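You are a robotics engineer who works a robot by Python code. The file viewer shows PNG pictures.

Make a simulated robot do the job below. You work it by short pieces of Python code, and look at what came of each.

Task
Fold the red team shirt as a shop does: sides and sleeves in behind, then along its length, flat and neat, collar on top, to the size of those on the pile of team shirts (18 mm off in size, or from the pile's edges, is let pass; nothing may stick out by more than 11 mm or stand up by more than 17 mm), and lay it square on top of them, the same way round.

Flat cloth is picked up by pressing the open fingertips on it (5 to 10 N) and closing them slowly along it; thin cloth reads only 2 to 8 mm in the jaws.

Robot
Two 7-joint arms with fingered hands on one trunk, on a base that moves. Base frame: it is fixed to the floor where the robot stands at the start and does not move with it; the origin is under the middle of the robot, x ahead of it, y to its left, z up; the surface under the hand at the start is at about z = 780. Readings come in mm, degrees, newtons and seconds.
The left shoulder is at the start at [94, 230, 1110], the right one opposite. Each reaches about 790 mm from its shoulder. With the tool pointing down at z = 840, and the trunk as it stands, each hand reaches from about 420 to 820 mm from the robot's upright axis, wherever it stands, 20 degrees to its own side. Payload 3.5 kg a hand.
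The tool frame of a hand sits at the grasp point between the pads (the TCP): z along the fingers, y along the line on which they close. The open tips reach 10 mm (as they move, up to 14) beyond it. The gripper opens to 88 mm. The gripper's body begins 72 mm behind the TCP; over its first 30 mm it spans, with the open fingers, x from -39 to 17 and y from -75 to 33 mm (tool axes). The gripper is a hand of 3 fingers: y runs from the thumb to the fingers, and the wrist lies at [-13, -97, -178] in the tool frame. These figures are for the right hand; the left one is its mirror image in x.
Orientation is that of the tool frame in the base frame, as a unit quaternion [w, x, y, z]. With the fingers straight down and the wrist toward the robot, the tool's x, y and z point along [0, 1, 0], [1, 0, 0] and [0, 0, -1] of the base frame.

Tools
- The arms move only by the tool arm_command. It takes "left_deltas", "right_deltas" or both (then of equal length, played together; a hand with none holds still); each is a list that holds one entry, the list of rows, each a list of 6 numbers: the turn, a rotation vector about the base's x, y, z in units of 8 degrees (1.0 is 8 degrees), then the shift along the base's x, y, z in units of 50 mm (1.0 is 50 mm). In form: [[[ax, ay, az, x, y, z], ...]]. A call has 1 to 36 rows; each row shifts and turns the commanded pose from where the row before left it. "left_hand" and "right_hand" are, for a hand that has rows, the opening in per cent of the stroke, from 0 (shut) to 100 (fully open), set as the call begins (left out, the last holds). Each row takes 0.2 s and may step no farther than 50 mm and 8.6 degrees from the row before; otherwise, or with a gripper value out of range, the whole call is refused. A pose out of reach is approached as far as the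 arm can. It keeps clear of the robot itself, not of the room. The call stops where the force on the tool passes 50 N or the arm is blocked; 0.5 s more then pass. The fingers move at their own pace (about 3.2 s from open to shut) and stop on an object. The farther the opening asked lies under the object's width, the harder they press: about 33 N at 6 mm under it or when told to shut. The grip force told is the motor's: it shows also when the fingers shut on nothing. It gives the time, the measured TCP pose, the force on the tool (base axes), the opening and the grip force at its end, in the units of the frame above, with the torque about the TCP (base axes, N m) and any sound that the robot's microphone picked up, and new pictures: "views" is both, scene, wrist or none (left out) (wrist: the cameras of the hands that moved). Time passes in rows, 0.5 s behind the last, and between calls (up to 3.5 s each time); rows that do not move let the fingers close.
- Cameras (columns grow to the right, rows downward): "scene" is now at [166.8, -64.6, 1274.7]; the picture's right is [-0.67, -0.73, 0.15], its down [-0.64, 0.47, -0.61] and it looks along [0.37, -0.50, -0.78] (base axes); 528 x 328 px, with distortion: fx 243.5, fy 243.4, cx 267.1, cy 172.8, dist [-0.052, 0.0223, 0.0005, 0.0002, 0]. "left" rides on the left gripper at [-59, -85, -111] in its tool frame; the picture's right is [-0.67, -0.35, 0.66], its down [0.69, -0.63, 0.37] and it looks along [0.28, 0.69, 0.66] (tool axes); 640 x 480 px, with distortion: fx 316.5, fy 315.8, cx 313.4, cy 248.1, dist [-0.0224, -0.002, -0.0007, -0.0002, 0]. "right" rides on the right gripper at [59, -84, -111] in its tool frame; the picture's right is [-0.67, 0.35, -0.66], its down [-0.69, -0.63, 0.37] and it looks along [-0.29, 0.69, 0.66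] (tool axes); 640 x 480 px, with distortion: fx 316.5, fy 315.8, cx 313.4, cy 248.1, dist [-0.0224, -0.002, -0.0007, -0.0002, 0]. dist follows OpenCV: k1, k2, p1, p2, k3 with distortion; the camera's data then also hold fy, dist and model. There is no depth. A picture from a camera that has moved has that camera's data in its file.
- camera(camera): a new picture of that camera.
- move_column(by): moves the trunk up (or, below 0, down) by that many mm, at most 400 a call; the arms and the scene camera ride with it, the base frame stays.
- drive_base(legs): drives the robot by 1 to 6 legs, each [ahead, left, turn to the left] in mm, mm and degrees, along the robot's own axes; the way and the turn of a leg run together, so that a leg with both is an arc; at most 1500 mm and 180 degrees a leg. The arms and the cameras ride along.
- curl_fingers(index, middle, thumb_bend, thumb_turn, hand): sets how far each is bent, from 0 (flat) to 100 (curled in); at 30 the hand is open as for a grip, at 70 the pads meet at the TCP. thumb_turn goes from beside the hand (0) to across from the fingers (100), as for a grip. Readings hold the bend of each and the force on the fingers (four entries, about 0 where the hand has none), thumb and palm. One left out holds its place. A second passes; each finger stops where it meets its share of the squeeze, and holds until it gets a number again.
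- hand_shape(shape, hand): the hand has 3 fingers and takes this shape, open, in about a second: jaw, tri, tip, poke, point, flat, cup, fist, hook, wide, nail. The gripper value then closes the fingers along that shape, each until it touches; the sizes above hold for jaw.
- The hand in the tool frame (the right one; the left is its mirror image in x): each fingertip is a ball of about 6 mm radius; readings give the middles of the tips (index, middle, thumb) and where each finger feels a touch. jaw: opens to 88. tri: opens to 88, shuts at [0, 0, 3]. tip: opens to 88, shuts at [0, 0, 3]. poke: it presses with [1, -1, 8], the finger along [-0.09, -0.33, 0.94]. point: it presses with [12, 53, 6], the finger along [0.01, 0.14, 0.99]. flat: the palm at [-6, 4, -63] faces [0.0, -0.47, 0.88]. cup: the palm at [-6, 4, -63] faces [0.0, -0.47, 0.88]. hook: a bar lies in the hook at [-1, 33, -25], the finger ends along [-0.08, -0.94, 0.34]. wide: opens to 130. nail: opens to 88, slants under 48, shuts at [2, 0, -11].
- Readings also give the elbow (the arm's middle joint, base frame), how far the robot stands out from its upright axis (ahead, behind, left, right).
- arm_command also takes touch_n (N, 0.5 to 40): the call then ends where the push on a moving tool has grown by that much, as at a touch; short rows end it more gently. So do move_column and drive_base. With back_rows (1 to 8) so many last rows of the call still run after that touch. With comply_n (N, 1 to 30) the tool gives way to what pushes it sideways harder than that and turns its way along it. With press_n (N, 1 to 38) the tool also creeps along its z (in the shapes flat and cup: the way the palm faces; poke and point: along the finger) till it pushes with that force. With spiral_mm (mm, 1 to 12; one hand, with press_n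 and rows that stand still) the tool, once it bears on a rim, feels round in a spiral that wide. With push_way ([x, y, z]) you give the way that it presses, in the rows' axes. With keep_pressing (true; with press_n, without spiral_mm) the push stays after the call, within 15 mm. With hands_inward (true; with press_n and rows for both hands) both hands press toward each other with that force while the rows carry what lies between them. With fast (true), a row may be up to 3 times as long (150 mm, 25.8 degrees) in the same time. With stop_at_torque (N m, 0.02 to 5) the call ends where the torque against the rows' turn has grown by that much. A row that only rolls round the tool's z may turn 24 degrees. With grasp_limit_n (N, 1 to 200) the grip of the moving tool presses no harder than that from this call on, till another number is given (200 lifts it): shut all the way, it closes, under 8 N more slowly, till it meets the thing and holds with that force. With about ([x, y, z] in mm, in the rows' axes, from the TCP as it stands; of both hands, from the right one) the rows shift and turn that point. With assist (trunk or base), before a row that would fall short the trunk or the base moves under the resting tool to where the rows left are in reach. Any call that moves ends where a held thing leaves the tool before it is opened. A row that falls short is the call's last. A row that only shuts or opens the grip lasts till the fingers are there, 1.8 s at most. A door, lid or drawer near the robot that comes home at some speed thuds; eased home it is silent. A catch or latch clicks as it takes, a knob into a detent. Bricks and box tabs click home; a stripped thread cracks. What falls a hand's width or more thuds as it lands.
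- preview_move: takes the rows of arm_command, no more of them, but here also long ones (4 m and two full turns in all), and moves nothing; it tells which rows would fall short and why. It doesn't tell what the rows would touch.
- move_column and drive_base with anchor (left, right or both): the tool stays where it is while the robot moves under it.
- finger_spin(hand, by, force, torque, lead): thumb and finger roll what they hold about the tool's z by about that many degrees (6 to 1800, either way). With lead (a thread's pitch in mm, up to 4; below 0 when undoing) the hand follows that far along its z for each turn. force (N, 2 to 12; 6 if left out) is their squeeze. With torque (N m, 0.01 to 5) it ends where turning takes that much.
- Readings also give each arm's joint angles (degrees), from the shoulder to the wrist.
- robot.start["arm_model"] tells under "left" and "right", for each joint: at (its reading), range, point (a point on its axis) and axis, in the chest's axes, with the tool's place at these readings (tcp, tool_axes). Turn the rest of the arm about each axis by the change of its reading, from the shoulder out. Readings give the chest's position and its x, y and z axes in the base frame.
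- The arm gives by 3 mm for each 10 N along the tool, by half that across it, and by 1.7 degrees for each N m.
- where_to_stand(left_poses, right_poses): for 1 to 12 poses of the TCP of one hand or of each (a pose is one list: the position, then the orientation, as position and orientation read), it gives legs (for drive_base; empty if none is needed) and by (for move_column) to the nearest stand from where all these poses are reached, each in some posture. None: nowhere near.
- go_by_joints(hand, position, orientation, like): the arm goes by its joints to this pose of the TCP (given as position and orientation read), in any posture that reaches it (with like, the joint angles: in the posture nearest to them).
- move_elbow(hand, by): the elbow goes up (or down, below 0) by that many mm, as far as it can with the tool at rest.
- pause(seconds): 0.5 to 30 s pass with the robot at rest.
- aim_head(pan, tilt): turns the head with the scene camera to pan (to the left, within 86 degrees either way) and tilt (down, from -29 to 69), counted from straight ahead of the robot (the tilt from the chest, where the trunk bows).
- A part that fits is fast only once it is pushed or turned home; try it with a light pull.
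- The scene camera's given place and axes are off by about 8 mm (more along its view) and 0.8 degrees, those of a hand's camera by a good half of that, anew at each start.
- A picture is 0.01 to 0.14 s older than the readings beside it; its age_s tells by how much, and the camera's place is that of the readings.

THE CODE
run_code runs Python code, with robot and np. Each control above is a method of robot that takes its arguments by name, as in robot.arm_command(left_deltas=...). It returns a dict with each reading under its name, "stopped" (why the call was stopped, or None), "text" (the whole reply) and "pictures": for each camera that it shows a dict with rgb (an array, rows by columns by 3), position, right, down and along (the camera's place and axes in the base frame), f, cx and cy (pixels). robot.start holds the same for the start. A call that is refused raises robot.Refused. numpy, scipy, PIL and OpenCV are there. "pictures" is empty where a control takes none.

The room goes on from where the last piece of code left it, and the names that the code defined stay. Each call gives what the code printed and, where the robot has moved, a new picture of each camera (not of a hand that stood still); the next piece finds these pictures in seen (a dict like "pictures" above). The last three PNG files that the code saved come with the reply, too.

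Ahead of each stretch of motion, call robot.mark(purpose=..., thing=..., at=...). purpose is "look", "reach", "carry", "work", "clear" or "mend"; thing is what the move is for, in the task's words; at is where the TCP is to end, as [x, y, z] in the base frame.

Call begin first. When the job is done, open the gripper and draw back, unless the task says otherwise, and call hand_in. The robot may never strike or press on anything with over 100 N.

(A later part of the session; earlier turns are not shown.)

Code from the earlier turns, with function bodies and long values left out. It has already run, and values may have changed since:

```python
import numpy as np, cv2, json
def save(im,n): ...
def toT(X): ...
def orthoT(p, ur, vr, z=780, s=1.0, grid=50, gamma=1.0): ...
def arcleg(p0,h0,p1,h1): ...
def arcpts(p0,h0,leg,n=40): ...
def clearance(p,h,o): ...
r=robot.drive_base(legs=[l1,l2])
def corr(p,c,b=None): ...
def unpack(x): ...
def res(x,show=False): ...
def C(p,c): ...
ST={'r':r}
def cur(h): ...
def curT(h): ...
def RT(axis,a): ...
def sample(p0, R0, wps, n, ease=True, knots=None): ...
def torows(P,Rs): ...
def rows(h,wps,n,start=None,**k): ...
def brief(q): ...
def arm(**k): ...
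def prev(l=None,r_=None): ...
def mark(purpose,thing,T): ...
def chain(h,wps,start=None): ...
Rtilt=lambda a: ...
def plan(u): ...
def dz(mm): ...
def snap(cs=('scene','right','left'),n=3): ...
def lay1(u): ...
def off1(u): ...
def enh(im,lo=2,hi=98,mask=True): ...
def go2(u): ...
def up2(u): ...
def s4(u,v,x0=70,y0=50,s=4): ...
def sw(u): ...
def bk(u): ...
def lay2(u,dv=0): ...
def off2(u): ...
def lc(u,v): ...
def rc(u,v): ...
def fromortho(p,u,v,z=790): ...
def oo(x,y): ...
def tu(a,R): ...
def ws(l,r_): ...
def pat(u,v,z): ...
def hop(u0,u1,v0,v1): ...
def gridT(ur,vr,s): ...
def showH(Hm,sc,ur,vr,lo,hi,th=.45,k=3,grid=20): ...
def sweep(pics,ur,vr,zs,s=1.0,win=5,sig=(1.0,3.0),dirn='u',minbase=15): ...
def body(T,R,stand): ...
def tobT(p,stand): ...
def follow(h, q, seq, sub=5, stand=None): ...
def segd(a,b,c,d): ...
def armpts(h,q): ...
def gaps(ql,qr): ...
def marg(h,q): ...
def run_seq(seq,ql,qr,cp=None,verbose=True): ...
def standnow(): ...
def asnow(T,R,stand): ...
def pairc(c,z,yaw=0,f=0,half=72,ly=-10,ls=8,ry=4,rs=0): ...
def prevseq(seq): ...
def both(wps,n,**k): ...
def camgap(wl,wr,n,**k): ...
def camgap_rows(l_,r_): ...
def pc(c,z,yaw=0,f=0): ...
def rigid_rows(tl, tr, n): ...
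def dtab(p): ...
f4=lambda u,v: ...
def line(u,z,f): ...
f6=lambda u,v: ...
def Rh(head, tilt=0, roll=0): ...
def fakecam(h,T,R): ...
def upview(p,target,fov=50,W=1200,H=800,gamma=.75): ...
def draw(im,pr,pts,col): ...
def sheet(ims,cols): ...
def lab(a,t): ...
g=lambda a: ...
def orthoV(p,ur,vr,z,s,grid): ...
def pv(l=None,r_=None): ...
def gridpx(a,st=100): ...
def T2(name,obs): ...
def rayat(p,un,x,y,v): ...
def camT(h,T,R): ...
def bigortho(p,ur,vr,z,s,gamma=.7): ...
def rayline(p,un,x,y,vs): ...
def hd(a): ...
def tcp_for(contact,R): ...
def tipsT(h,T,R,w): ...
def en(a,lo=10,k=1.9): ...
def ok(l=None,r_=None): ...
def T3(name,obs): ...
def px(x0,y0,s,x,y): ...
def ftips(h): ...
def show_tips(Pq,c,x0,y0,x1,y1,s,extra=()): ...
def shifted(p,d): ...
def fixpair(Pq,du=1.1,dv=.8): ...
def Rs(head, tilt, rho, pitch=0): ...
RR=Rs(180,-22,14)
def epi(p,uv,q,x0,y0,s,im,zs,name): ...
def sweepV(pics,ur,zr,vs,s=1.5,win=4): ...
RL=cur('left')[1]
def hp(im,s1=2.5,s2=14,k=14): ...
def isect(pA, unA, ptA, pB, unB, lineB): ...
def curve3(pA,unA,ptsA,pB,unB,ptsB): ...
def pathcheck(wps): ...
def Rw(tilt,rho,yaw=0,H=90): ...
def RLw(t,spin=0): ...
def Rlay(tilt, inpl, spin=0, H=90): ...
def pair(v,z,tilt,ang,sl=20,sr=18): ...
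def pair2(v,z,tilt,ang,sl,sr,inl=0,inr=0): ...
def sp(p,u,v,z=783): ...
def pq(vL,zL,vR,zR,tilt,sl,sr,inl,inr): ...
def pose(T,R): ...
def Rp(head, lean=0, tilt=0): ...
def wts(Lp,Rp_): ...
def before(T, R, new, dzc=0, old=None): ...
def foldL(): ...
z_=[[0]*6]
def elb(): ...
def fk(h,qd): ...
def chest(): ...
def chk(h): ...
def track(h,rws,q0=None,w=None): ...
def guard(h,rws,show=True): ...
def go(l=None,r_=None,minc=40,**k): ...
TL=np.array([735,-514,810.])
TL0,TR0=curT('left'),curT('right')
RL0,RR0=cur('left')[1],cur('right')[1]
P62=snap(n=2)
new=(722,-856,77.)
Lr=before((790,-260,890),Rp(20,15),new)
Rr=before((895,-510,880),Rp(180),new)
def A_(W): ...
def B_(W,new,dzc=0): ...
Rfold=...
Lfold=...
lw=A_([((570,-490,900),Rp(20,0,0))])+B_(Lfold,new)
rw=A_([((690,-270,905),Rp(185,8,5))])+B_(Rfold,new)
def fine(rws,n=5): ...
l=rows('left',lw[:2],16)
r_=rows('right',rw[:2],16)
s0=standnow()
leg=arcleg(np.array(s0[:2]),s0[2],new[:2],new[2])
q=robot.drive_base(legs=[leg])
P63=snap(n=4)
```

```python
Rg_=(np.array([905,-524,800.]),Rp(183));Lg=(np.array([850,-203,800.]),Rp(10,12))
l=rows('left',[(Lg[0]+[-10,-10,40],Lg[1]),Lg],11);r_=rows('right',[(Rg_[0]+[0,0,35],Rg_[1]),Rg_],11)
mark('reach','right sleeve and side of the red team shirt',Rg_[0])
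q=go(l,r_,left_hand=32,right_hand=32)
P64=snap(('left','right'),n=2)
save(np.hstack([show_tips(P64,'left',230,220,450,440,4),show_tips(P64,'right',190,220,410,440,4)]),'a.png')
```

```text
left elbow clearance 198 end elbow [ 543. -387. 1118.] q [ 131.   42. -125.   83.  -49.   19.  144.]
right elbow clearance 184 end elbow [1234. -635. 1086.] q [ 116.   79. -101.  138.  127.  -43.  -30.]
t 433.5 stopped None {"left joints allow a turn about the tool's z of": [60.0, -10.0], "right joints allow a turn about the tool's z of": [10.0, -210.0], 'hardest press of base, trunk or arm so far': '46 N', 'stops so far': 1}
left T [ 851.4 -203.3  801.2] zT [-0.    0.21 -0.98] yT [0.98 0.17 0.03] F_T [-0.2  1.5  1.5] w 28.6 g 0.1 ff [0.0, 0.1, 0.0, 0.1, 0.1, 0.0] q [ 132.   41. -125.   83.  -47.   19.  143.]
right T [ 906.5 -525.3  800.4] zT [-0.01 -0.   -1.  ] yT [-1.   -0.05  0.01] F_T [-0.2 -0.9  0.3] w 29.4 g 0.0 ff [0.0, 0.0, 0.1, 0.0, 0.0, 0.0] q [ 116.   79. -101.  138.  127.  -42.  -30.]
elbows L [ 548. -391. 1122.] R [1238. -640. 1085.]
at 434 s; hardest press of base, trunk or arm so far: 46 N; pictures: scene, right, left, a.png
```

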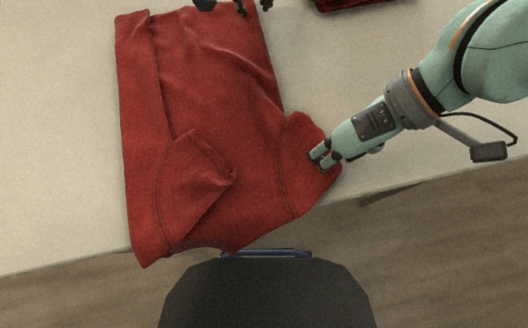

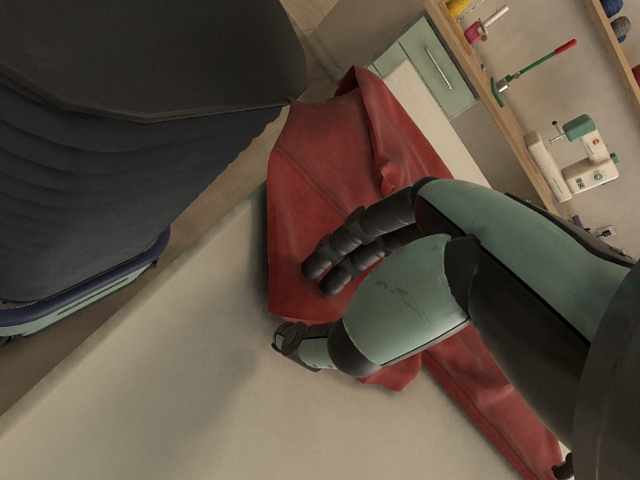

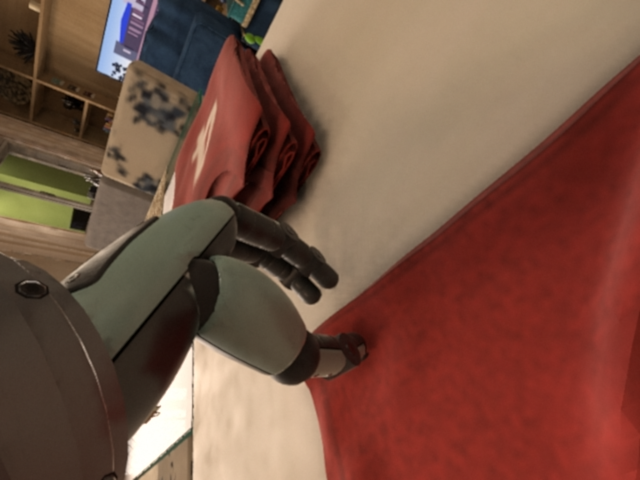

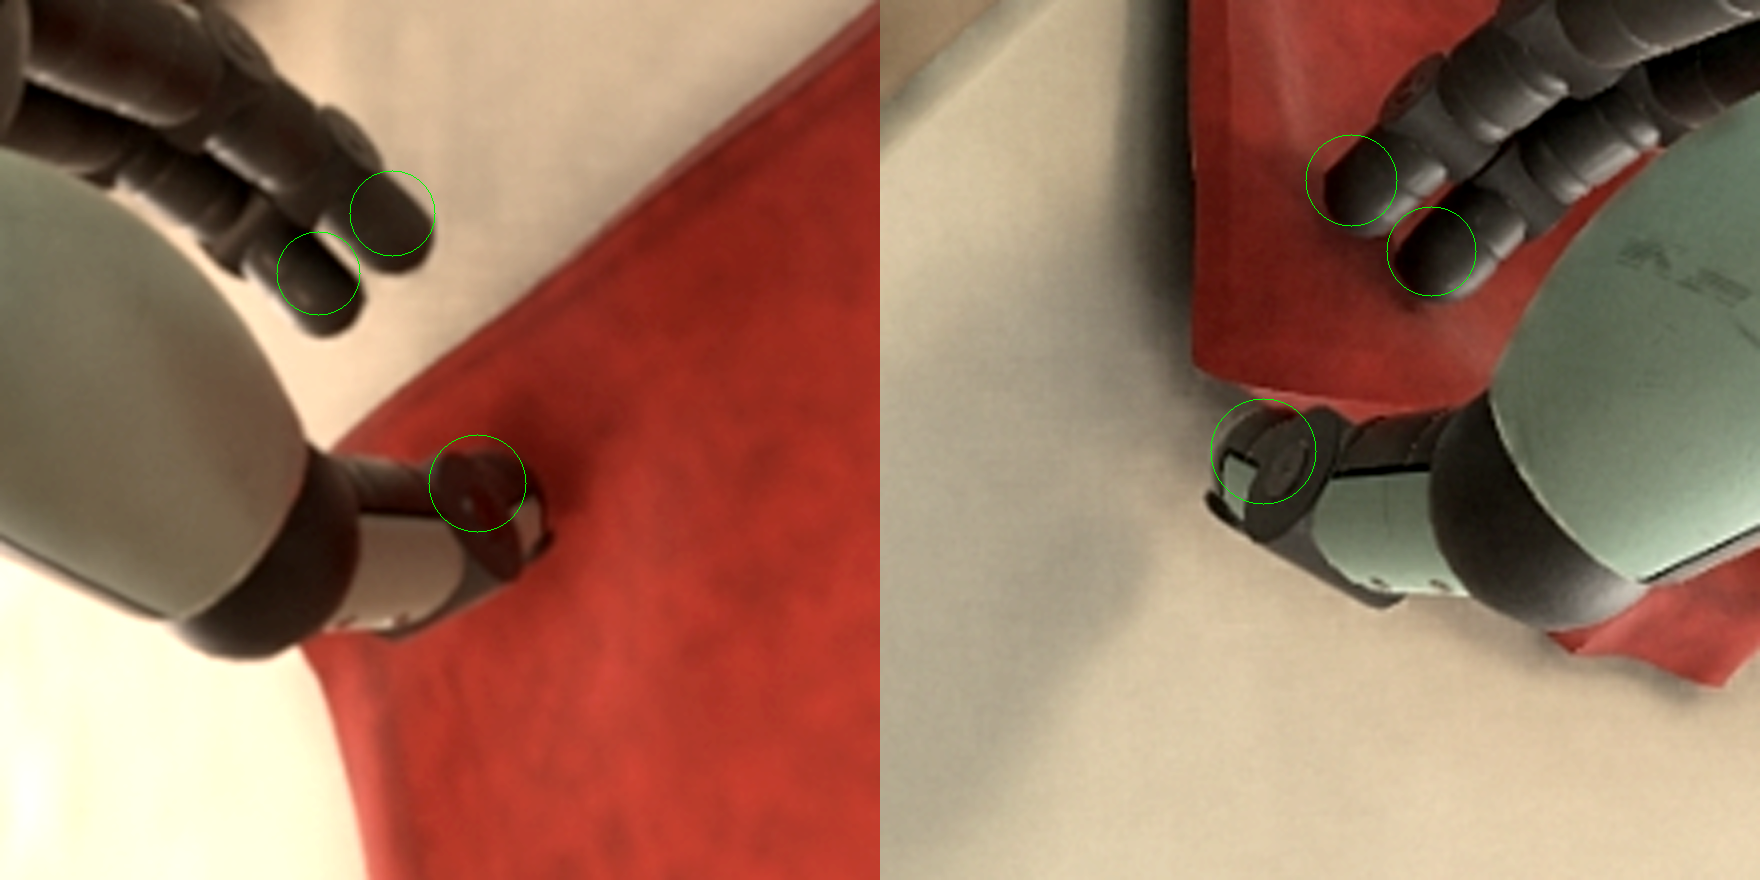

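```python
q=arm(left_deltas=[dz(-4),dz(-4)]+z_*5,right_deltas=[dz(-4),dz(-3)]+z_*5,press_n=5)
q=arm(left_deltas=z_*7,right_deltas=z_*7,press_n=5,left_hand=0,right_hand=0)
Rw_=A_([(curT('right')+[-2,0,18],Rp(182)),((870,-524,855),Rp(180,-3,-4))]);Lw=A_([(curT('left')+[-1,0,10],Rp(10,12)),((832,-203,822),Rp(10,12,4))])
l=rows('left',Lw,9);r_=rows('right',Rw_,9)
mark('work','right sleeve and side of the red team shirt',Rw_[-1][0])
q=go(l,r_)
P65=snap(n=3)
save(orthoT(P65['scene'],(500,1000),(-650,-130),z=787,s=2,grid=50,gamma=.7),'a.png')
```

```text
t 435.3 stopped None {'left_mean force': [-0.52, 0.91, 2.37], 'right_mean force': [-1.12, -0.01, 6.95], "left joints allow a turn about the tool's z of": [70.0, -10.0], "right joints allow a turn about the tool's z of": [20.0, -210.0], 'hardest press of base, trunk or arm so far': '46 N', 'stops so far': 1}
left T [ 851.4 -203.3  792.1] zT [-0.    0.21 -0.98] yT [0.98 0.17 0.03] F_T [-0.9  1.   2.8] w 28.6 g 0.0 ff [0.0, 0.0, 0.0, 0.1, 0.0, 0.1] q [ 131.   41. -126.   82.  -47.   18.  143.]
right T [ 906.4 -525.2  793.1] zT [-0.01  0.   -1.  ] yT [-1.   -0.05  0.01] F_T [-1.2 -0.2  5.2] w 27.2 g 0.0 ff [0.0, 0.0, 0.0, 0.0, 0.0, 0.1] q [ 115.   79. -101.  138.  126.  -42.  -30.]
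t 438.2 stopped None {'left_mean force': [-1.3, 2.41, 5.35], 'right_mean force': [-1.55, -0.9, 4.76], "left joints allow a turn about the tool's z of": [70.0, -10.0], "right joints allow a turn about the tool's z of": [20.0, -210.0], 'hardest press of base, trunk or arm so far': '46 N', 'stops so far': 1}
left T [ 851.6 -202.8  792. ] zT [-0.    0.21 -0.98] yT [0.98 0.17 0.03] F_T [-1.8  2.2  5.1] w 0.0 g 32.9 ff [0.0, 0.0, 0.0, 0.0, 0.0, 0.1] q [ 131.   41. -126.   82.  -47.   18.  143.]
right T [ 906.  -525.3  793. ] zT [-0.01  0.   -1.  ] yT [-1.   -0.05  0.01] F_T [-0.5 -0.9  4.5] w 0.0 g 33.3 ff [0.1, 0.1, 0.1, 0.0, 0.0, 0.0] q [ 115.   78. -101.  138.  126.  -42.  -30.]
left elbow clearance 194 end elbow [ 508. -390. 1123.] q [ 131.   49. -122.   87.  -47.   18.  139.]
right elbow clearance 180 end elbow [1204. -611. 1127.] q [128.  72. -98. 136. 135. -48. -14.]
t 440.6 stopped None {"left joints allow a turn about the tool's z of": [80.0, -20.0], "right joints allow a turn about the tool's z of": [20.0, -50.0], 'hardest press of base, trunk or arm so far': '46 N', 'stops so far': 1}
left T [ 832.1 -202.3  819.9] zT [ 0.07  0.22 -0.97] yT [0.98 0.15 0.1 ] F_T [ 0.7  0.9 -0.8] w 0.0 g 32.7 ff [0.0, 0.0, 0.0, 0.0, 0.0, 0.1] q [ 130.   49. -122.   87.  -47.   18.  138.]
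right T [ 870.  -523.3  854.1] zT [ 0.07 -0.05 -1.  ] yT [-1.   -0.   -0.07] F_T [-1.1 -1.2  1.5] w 0.0 g 32.6 ff [0.0, 0.0, 0.0, 0.0, 0.1, 0.1] q [127.  72. -97. 136. 134. -49. -13.]
elbows L [ 509. -391. 1122.] R [1206. -612. 1123.]
at 442 s; hardest press of base, trunk or arm so far: 46 N; pictures: scene, right, left, a.png
```

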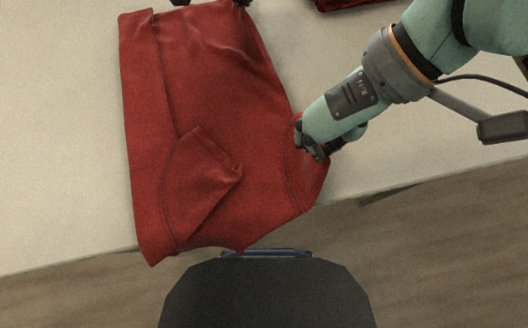

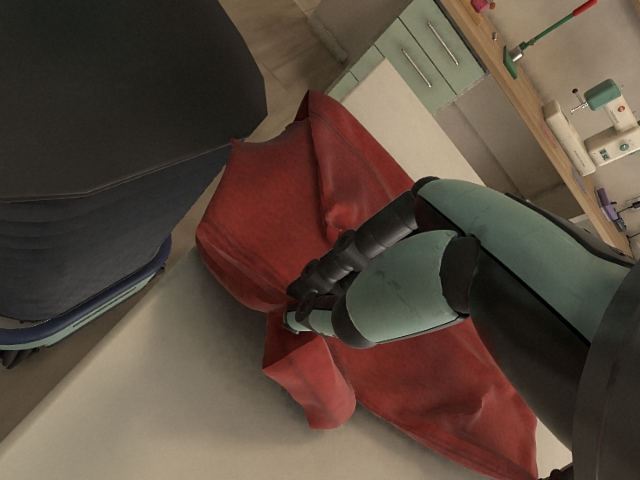

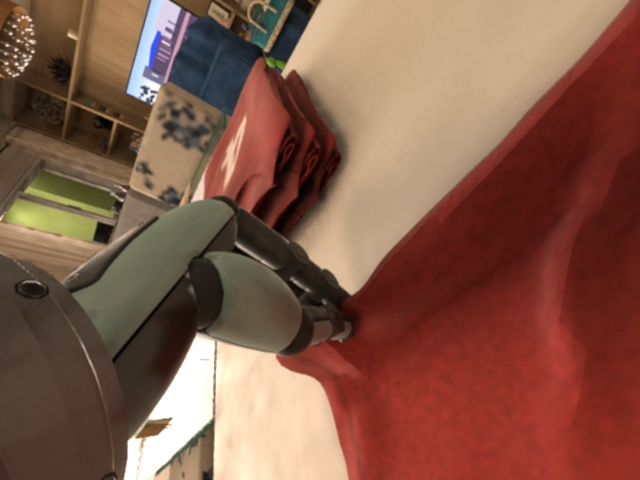

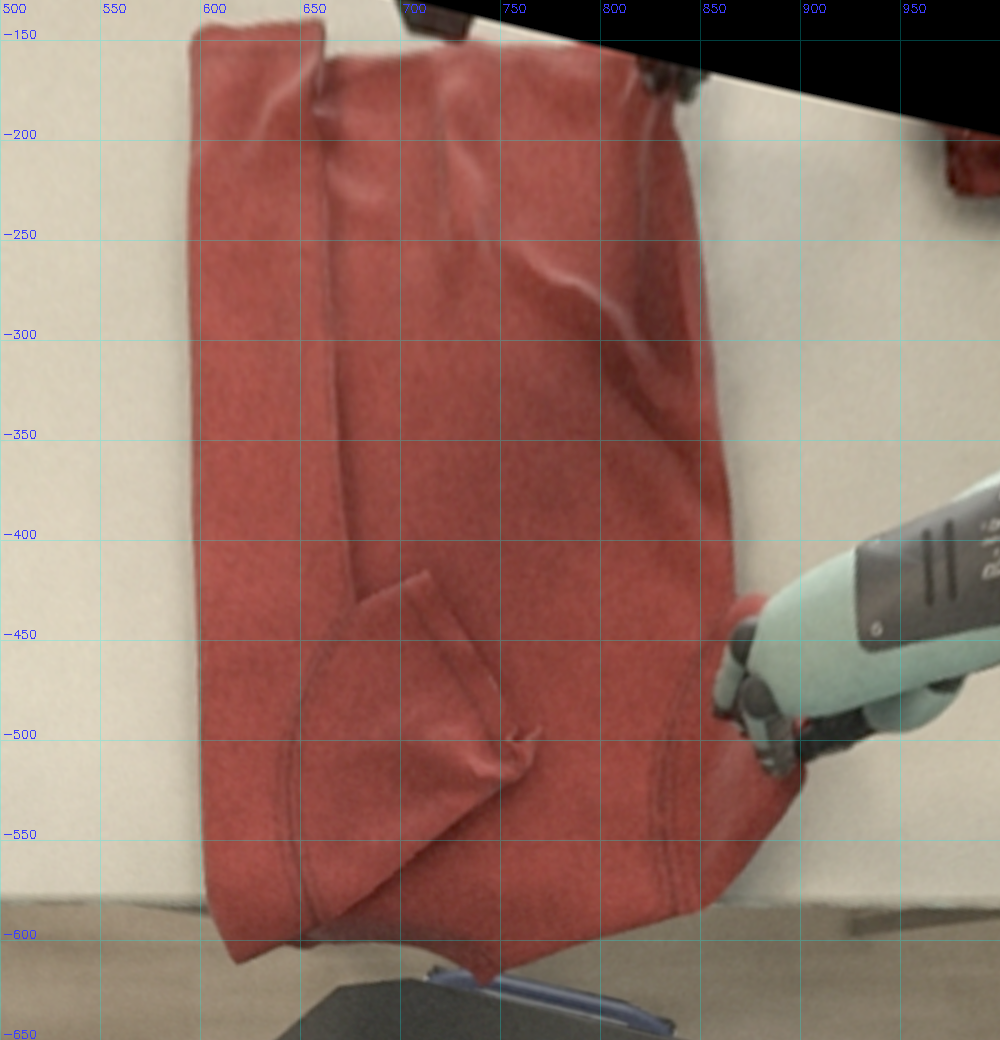

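```python
Rw_=A_([((835,-523,880),Rp(179,-5,-6)),((785,-522,893),Rp(177,-8,-10)),((725,-521,868),Rp(175,-10,-14)),((684,-520,824),Rp(175,-10,-15))])
Lw=A_([((810,-202,834),Rp(10,12,7)),((784,-202,843),Rp(10,12,10)),((750,-202,833),Rp(10,12,15)),((729,-202,811),Rp(10,12,18))])
l=rows('left',Lw,20);r_=rows('right',Rw_,20)
mark('work','right sleeve and side of the red team shirt',Rw_[-1][0])
q=go(l,r_)
P66=snap(n=3)
save(orthoT(P66['scene'],(500,1000),(-650,-130),z=790,s=2,grid=50,gamma=.7),'a.png')
```

```text
left elbow clearance 146 end elbow [ 367. -413. 1044.] q [105.  74. -96.  98. -41.  20. 109.]
right elbow clearance 235 end elbow [ 983. -506. 1153.] q [ 140.   25. -100.  110.  137.  -45.   11.]
t 447.7 stopped None {"left joints allow a turn about the tool's z of": [270.0, -110.0], "right joints allow a turn about the tool's z of": [30.0, -60.0], 'hardest press of base, trunk or arm so far': '46 N', 'stops so far': 1}
left T [ 729.4 -202.6  811.1] zT [ 0.3   0.24 -0.92] yT [0.94 0.1  0.34] F_T [-0.   1.2  0.6] w 0.0 g 33.5 ff [0.0, 0.1, 0.0, 0.1, 0.1, 0.0] q [106.  74. -97.  99. -41.  19. 110.]
right T [ 684.3 -520.1  824. ] zT [ 0.26 -0.19 -0.95] yT [-0.96  0.03 -0.27] F_T [-1.5 -2.2  0.8] w 0.0 g 32.8 ff [0.1, 0.1, 0.1, 0.0, 0.0, 0.0] q [ 141.   26. -101.  110.  138.  -44.    9.]
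elbows L [ 370. -415. 1047.] R [ 984. -511. 1155.]
at 448 s; hardest press of base, trunk or arm so far: 46 N; pictures: scene, right, left, a.png
```

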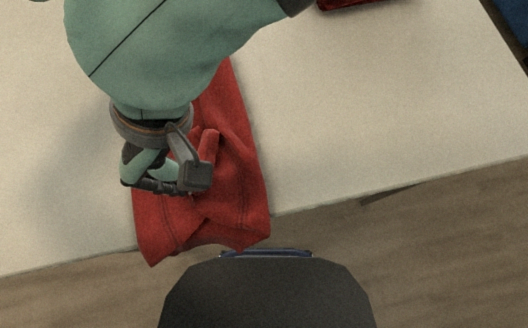

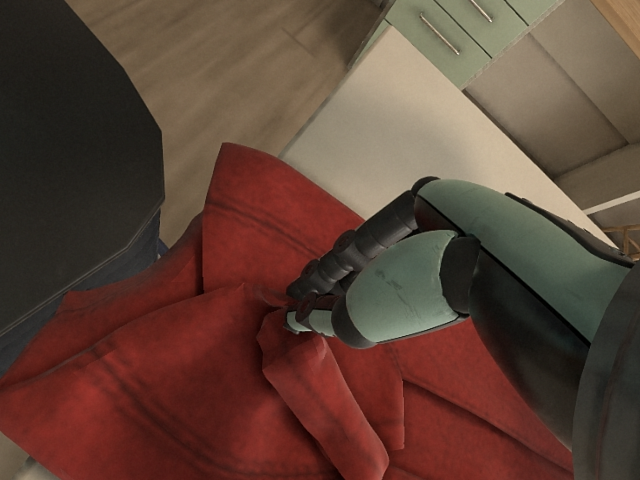

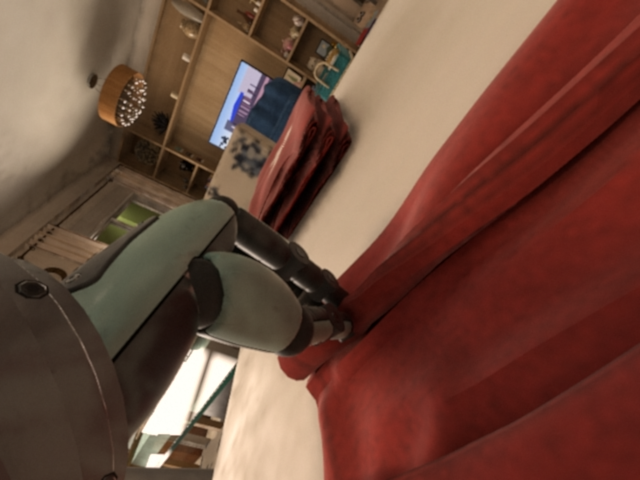

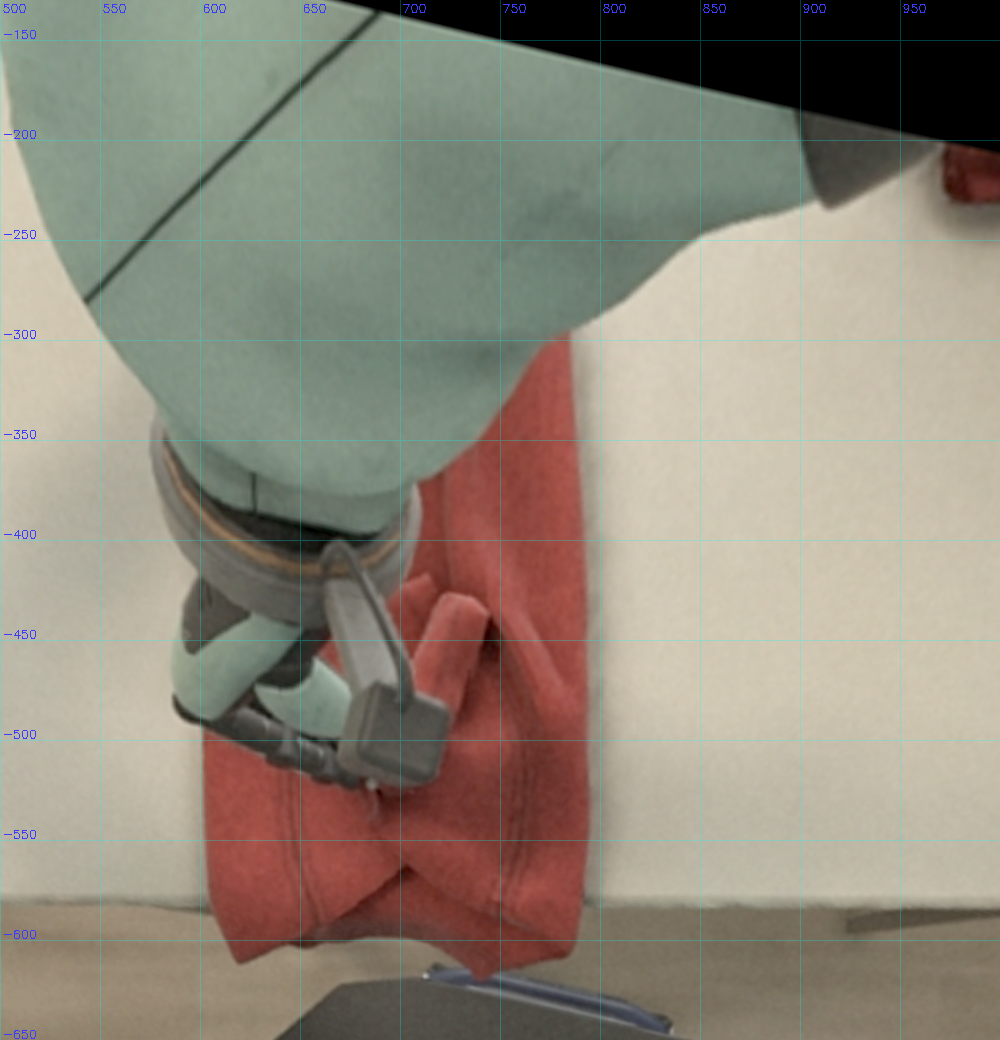

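```python
import inspect
P67=snap()
print(curT('left')[0],curT('right')[0]) if isinstance(curT('left'),tuple) else print(curT('left'),curT('right'))
a=sheet([lab(en(P67['left']['rgb'],5,1.4),'L'),lab(en(P67['right']['rgb'],5,1.4),'R')],2)
save(a,'a.png')
save(en(cv2.resize(P67['scene']['rgb'],None,fx=2.4,fy=2.4,interpolation=cv2.INTER_CUBIC),5,1.4),'b.png')
save(en(orthoT(P67['scene'],(500,950),(-700,-100),z=786,s=1.6),5,1.4),'c.png')
```

```text
[ 729.4475089 -202.6356626  811.1      ] [ 684.29813051 -520.07860808  824.        ]
at 448 s; hardest press of base, trunk or arm so far: 46 N; pictures: a.png, b.png, c.png
```

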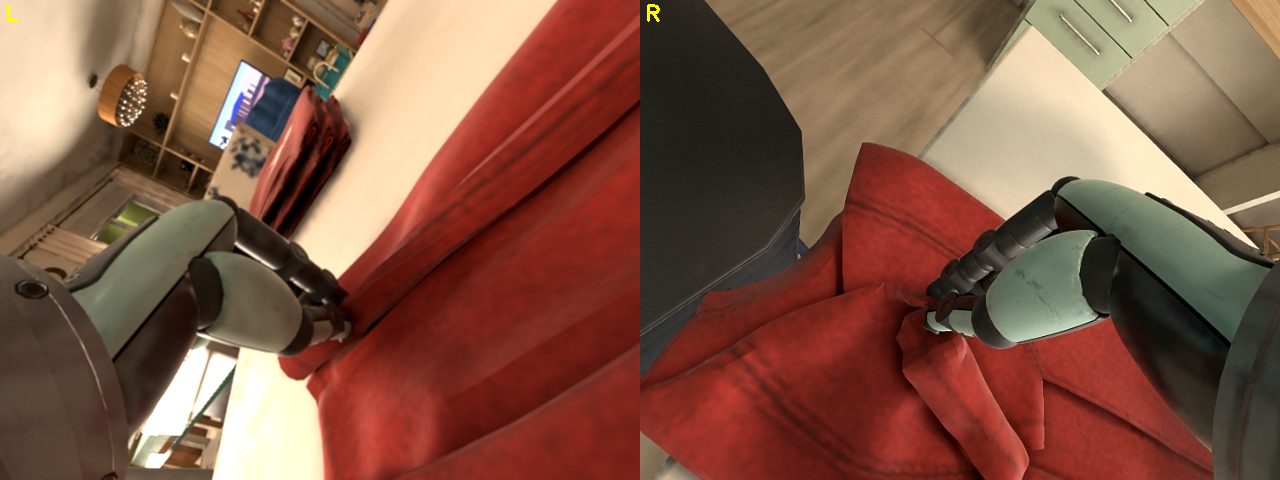

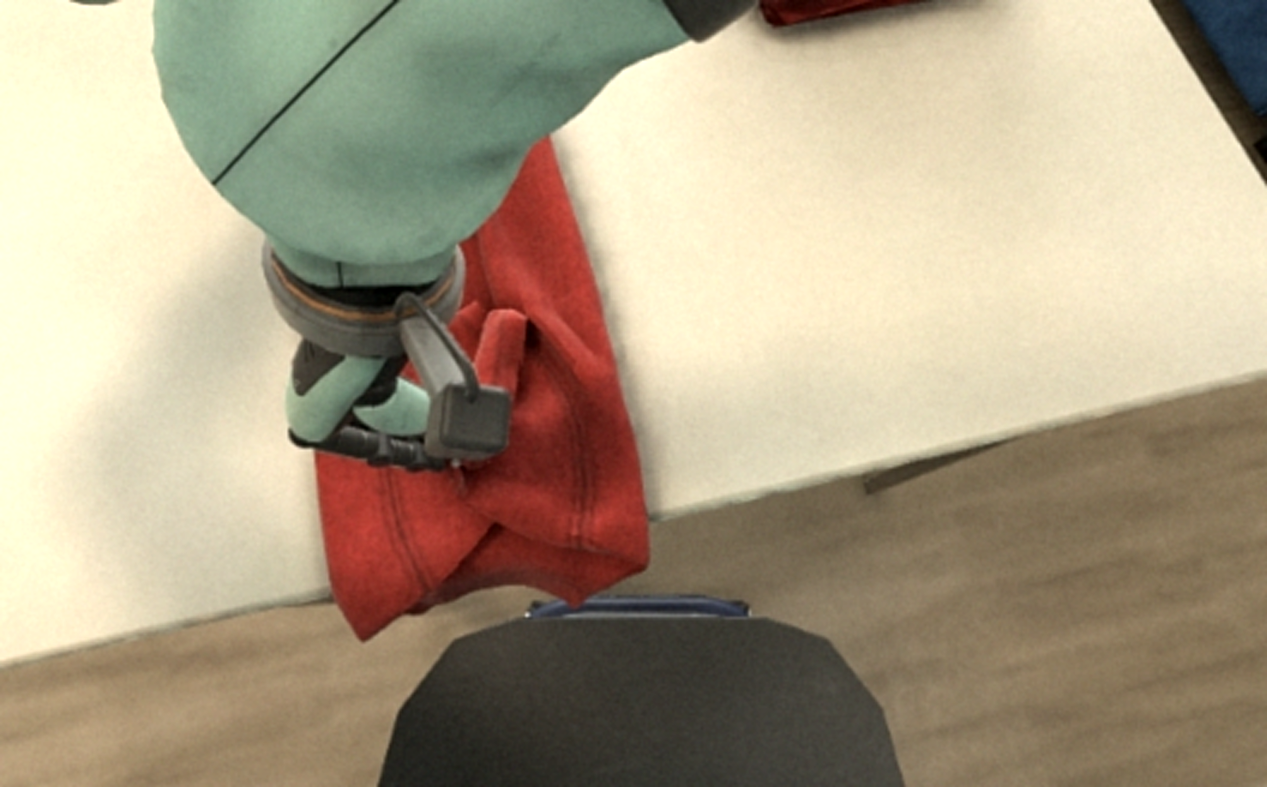

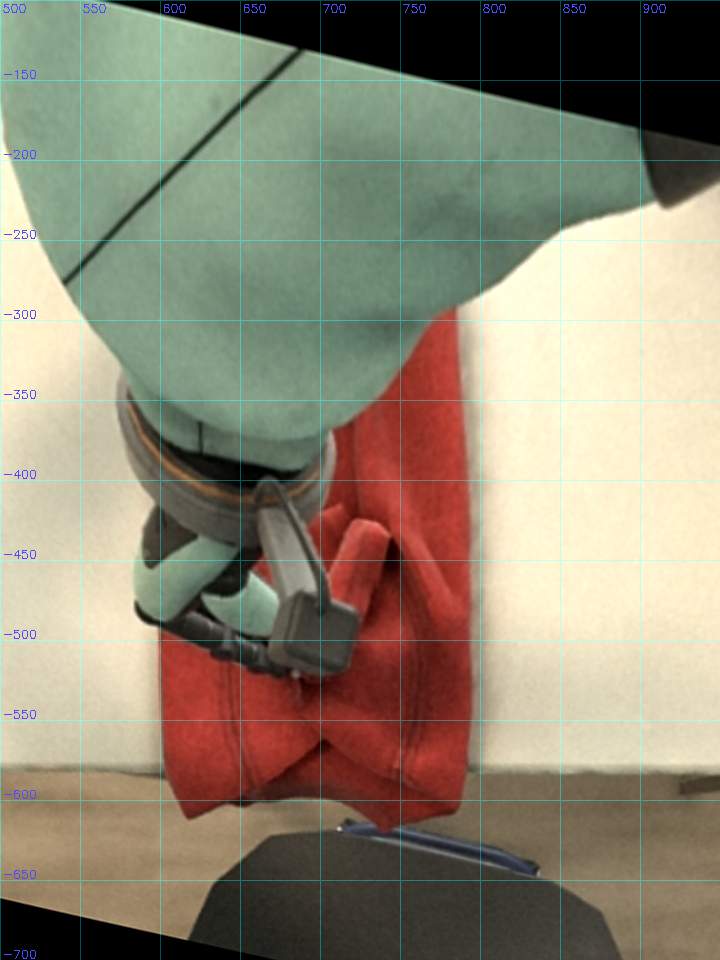

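```python
TL,RL=curT('left');TR,RR=curT('right')
mark('work','right side of the red shirt',(681,-520,815))
l=rows('left',[(TL+np.array([-1,0,-3]),RL)],3);r=rows('right',[(np.array([681,-520,815.]),RR)],3)
q=go(l,r)
print(z_,dz(-4))
```

```text
Traceback (most recent call last):
  File "code193", line 1, in <module>
    TL,RL=curT('left');TR,RR=curT('right')
    ^^^^^
ValueError: too many values to unpack (expected 2)
at 448 s; hardest press of base, trunk or arm so far: 46 N; pictures: none, as the robot has not moved
```

```python
TL,RL=curT('left'),cur('left')[1];TR,RR=curT('right'),cur('right')[1]
mark('work','right side of the red shirt',(681,-520,815))
l=rows('left',[(TL+np.array([-1,0,-3]),RL)],3);r=rows('right',[(np.array([681,-520,815.]),RR)],3)
q=go(l,r)
print(z_,dz(-4))
mark('clear','right side of the red shirt',(675,-520,860))
q=arm(left_deltas=z_*5,right_deltas=z_*5,left_hand=36,right_hand=36)
P68=snap()
save(sheet([lab(en(P68['left']['rgb'],5,1.4),'L'),lab(en(P68['right']['rgb'],5,1.4),'R')],2),'a.png')
```

```text
left elbow clearance 145 end elbow [ 366. -412. 1043.] q [106.  74. -97.  99. -41.  19. 109.]
right elbow clearance 231 end elbow [ 976. -505. 1151.] q [ 140.   24. -101.  110.  137.  -43.    9.]
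t 448.7 stopped None {"left joints allow a turn about the tool's z of": [270.0, -110.0], "right joints allow a turn about the tool's z of": [20.0, -60.0], 'hardest press of base, trunk or arm so far': '46 N', 'stops so far': 1}
left T [ 728.6 -202.   807.8] zT [ 0.3   0.24 -0.92] yT [0.94 0.1  0.34] F_T [1.2 0.9 1.2] w 0.0 g 33.0 ff [0.1, 0.1, 0.0, 0.0, 0.1, 0.0] q [106.  74. -97.  98. -41.  19. 109.]
right T [ 681.  -520.   814.3] zT [ 0.26 -0.19 -0.95] yT [-0.96  0.03 -0.27] F_T [ 0.6 -2.2  1.3] w 0.0 g 33.1 ff [0.0, 0.0, 0.0, 0.0, 0.0, 0.0] q [ 140.   24. -101.  110.  137.  -43.   10.]
elbows L [ 370. -415. 1045.] R [ 979. -507. 1150.]
[[0, 0, 0, 0, 0, 0]] [0, 0, 0, 0, 0, -0.08]
t 450.6 stopped None {'left_mean force': [1.37, 0.61, 1.18], 'right_mean force': [-0.09, -2.24, 1.36], "left joints allow a turn about the tool's z of": [270.0, -110.0], "right joints allow a turn about the tool's z of": [20.0, -60.0], 'hardest press of base, trunk or arm so far': '46 N', 'stops so far': 1}
left T [ 728.6 -202.1  808. ] zT [ 0.3   0.24 -0.92] yT [0.94 0.1  0.34] F_T [1.2 0.9 1.2] w 31.9 g 0.0 ff [0.2, 0.1, 0.1, 0.1, 0.0, 0.1] q [106.  74. -97.  98. -41.  19. 109.]
right T [ 681.  -519.9  814.5] zT [ 0.26 -0.19 -0.95] yT [-0.96  0.03 -0.27] F_T [ 0.5 -2.2  1.4] w 31.9 g 0.1 ff [0.0, 0.0, 0.0, 0.0, 0.1, 0.1] q [ 140.   24. -101.  110.  137.  -43.   10.]
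at 451 s; hardest press of base, trunk or arm so far: 46 N; pictures: scene, right, left, a.png
```

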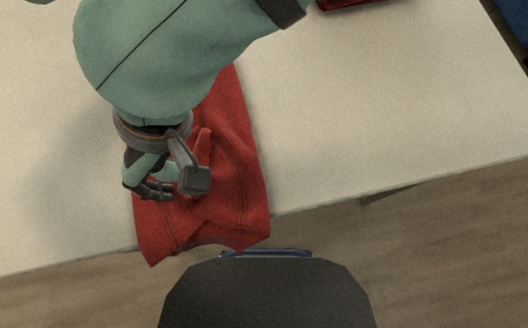

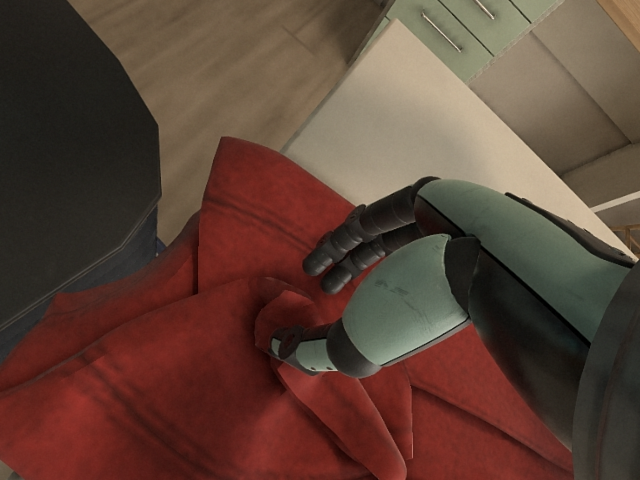

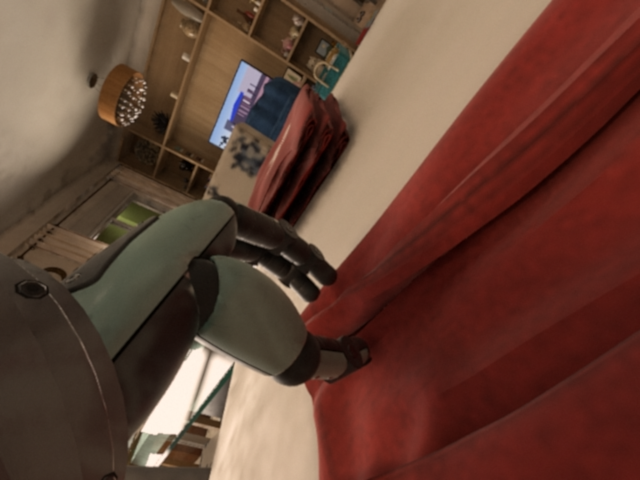

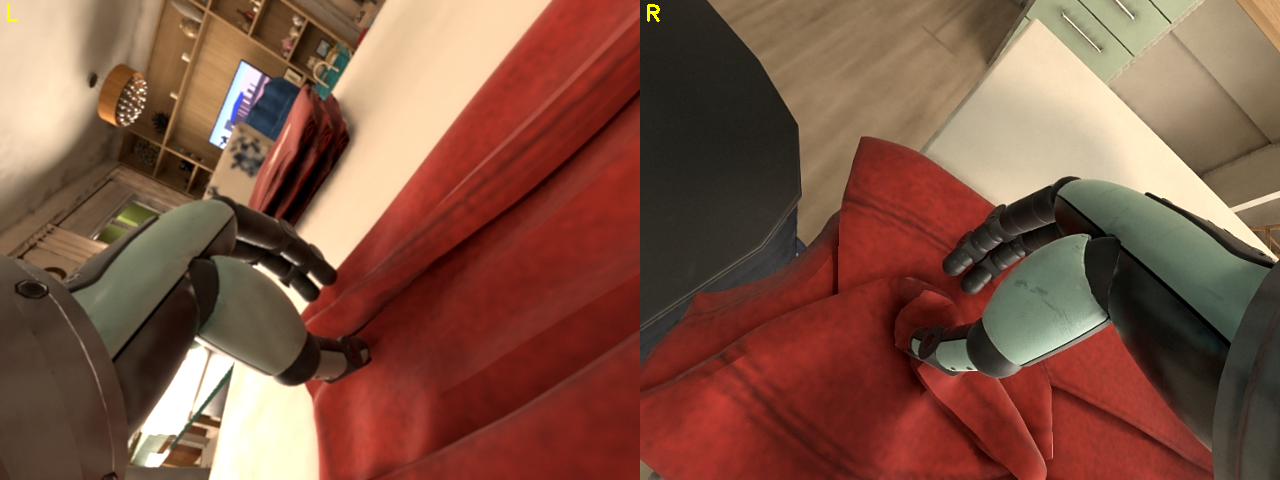

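```python
im,pr,un=upview(P68['right'],(700,-500,805),fov=70,gamma=.65)
for h in ('right',):
    for t in ftips(h): print(t.round()); cv2.circle(im,pr(t),4,(0,255,0),1)
for u in (660,700,740):
    for v in (-560,-520,-480,-440):
        cv2.circle(im,pr((u,v,800)),3,(0,255,255),-1);cv2.putText(im,f'{u},{v}',pr((u,v,800)),0,.4,(0,255,255),1)
save(im,'a.png');print(toT(P68['right']['position']))
im2,pr2,un2=upview(P68['scene'],(700,-500,805),fov=40,gamma=.65)
save(im2,'b.png')
```

```text
[ 660. -525.  806.]
[ 661. -512.  803.]
[ 704. -521.  819.]
[ 732.21657825 -558.07659464  950.90992528]
at 451 s; hardest press of base, trunk or arm so far: 46 N; pictures: a.png, b.png
```

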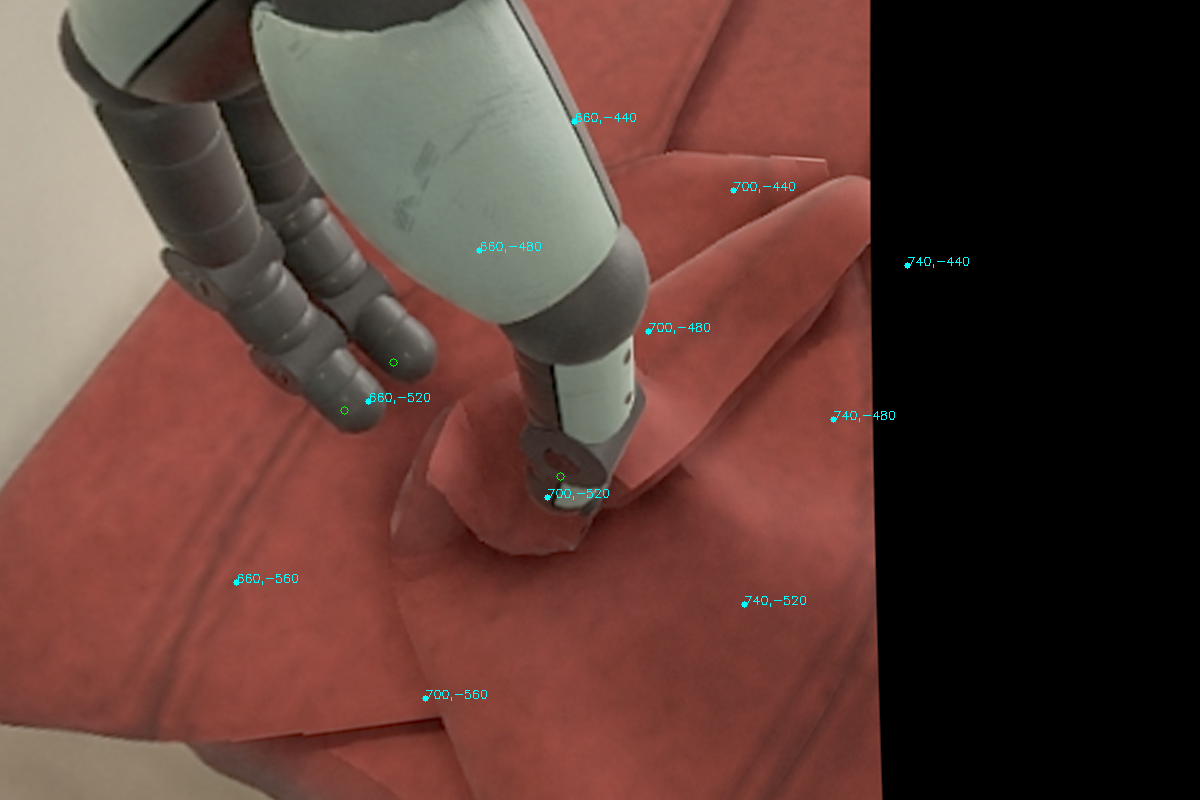

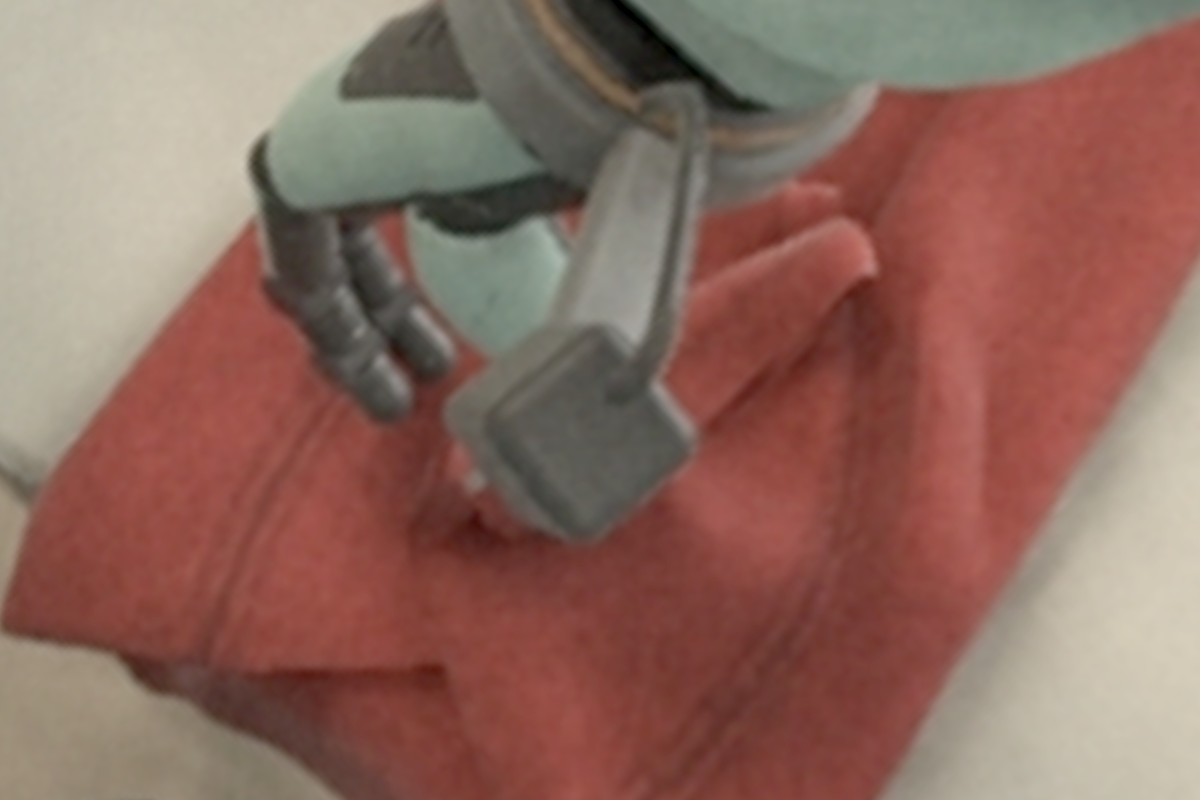

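```python
TL,RL=curT('left'),cur('left')[1];TR,RR=curT('right'),cur('right')[1]
l=rows('left',[(TL+np.array([-3,0,20]),RL),(TL+np.array([-15,0,50]),RL)],5);r=rows('right',[(TR+np.array([-3,0,20]),RR),(TR+np.array([-5,5,42]),RR)],5)
q=go(l,r)
P69=snap()
im,pr,un=upview(P69['right'],(700,-500,805),fov=70,gamma=.65)
for u in (660,700,740):
    for v in (-560,-520,-480,-440):
        cv2.circle(im,pr((u,v,800)),3,(0,255,255),-1);cv2.putText(im,f'{u},{v}',pr((u,v,800)),0,.4,(0,255,255),1)
save(im,'a.png')
im2,pr2,un2=upview(P69['scene'],(700,-500,805),fov=50,gamma=.65)
save(im2,'b.png')
im3,pr3,un3=upview(P69['left'],(720,-330,800),fov=100,gamma=.65)
save(im3,'c.png');print(toT(P69['left']['position']))
```

```text
left elbow clearance 149 end elbow [ 354. -426. 1069.] q [112.  78. -98. 100. -42.  25. 111.]
right elbow clearance 234 end elbow [ 982. -513. 1166.] q [142.  27. -97. 108. 144. -50.   9.]
t 452.0 stopped None {"left joints allow a turn about the tool's z of": [360.0, -30.0], "right joints allow a turn about the tool's z of": [30.0, -50.0], 'hardest press of base, trunk or arm so far': '46 N', 'stops so far': 1}
left T [ 713.7 -202.3  857.5] zT [ 0.3   0.24 -0.92] yT [0.94 0.1  0.34] F_T [-0.2  1.4  0.6] w 31.9 g 0.1 ff [0.0, 0.1, 0.0, 0.0, 0.0, 0.0] q [112.  78. -98. 100. -42.  25. 111.]
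right T [ 676.1 -515.4  856.8] zT [ 0.26 -0.19 -0.95] yT [-0.96  0.03 -0.27] F_T [-0.4 -1.7 -1.4] w 31.9 g 0.1 ff [0.0, 0.1, 0.0, 0.1, 0.1, 0.1] q [142.  27. -97. 108. 144. -50.  10.]
elbows L [ 357. -429. 1071.] R [ 987. -515. 1164.]
[ 603.93570263 -298.85103109  925.63417181]
at 452 s; hardest press of base, trunk or arm so far: 46 N; pictures: scene, right, left, a.png, b.png, c.png
```

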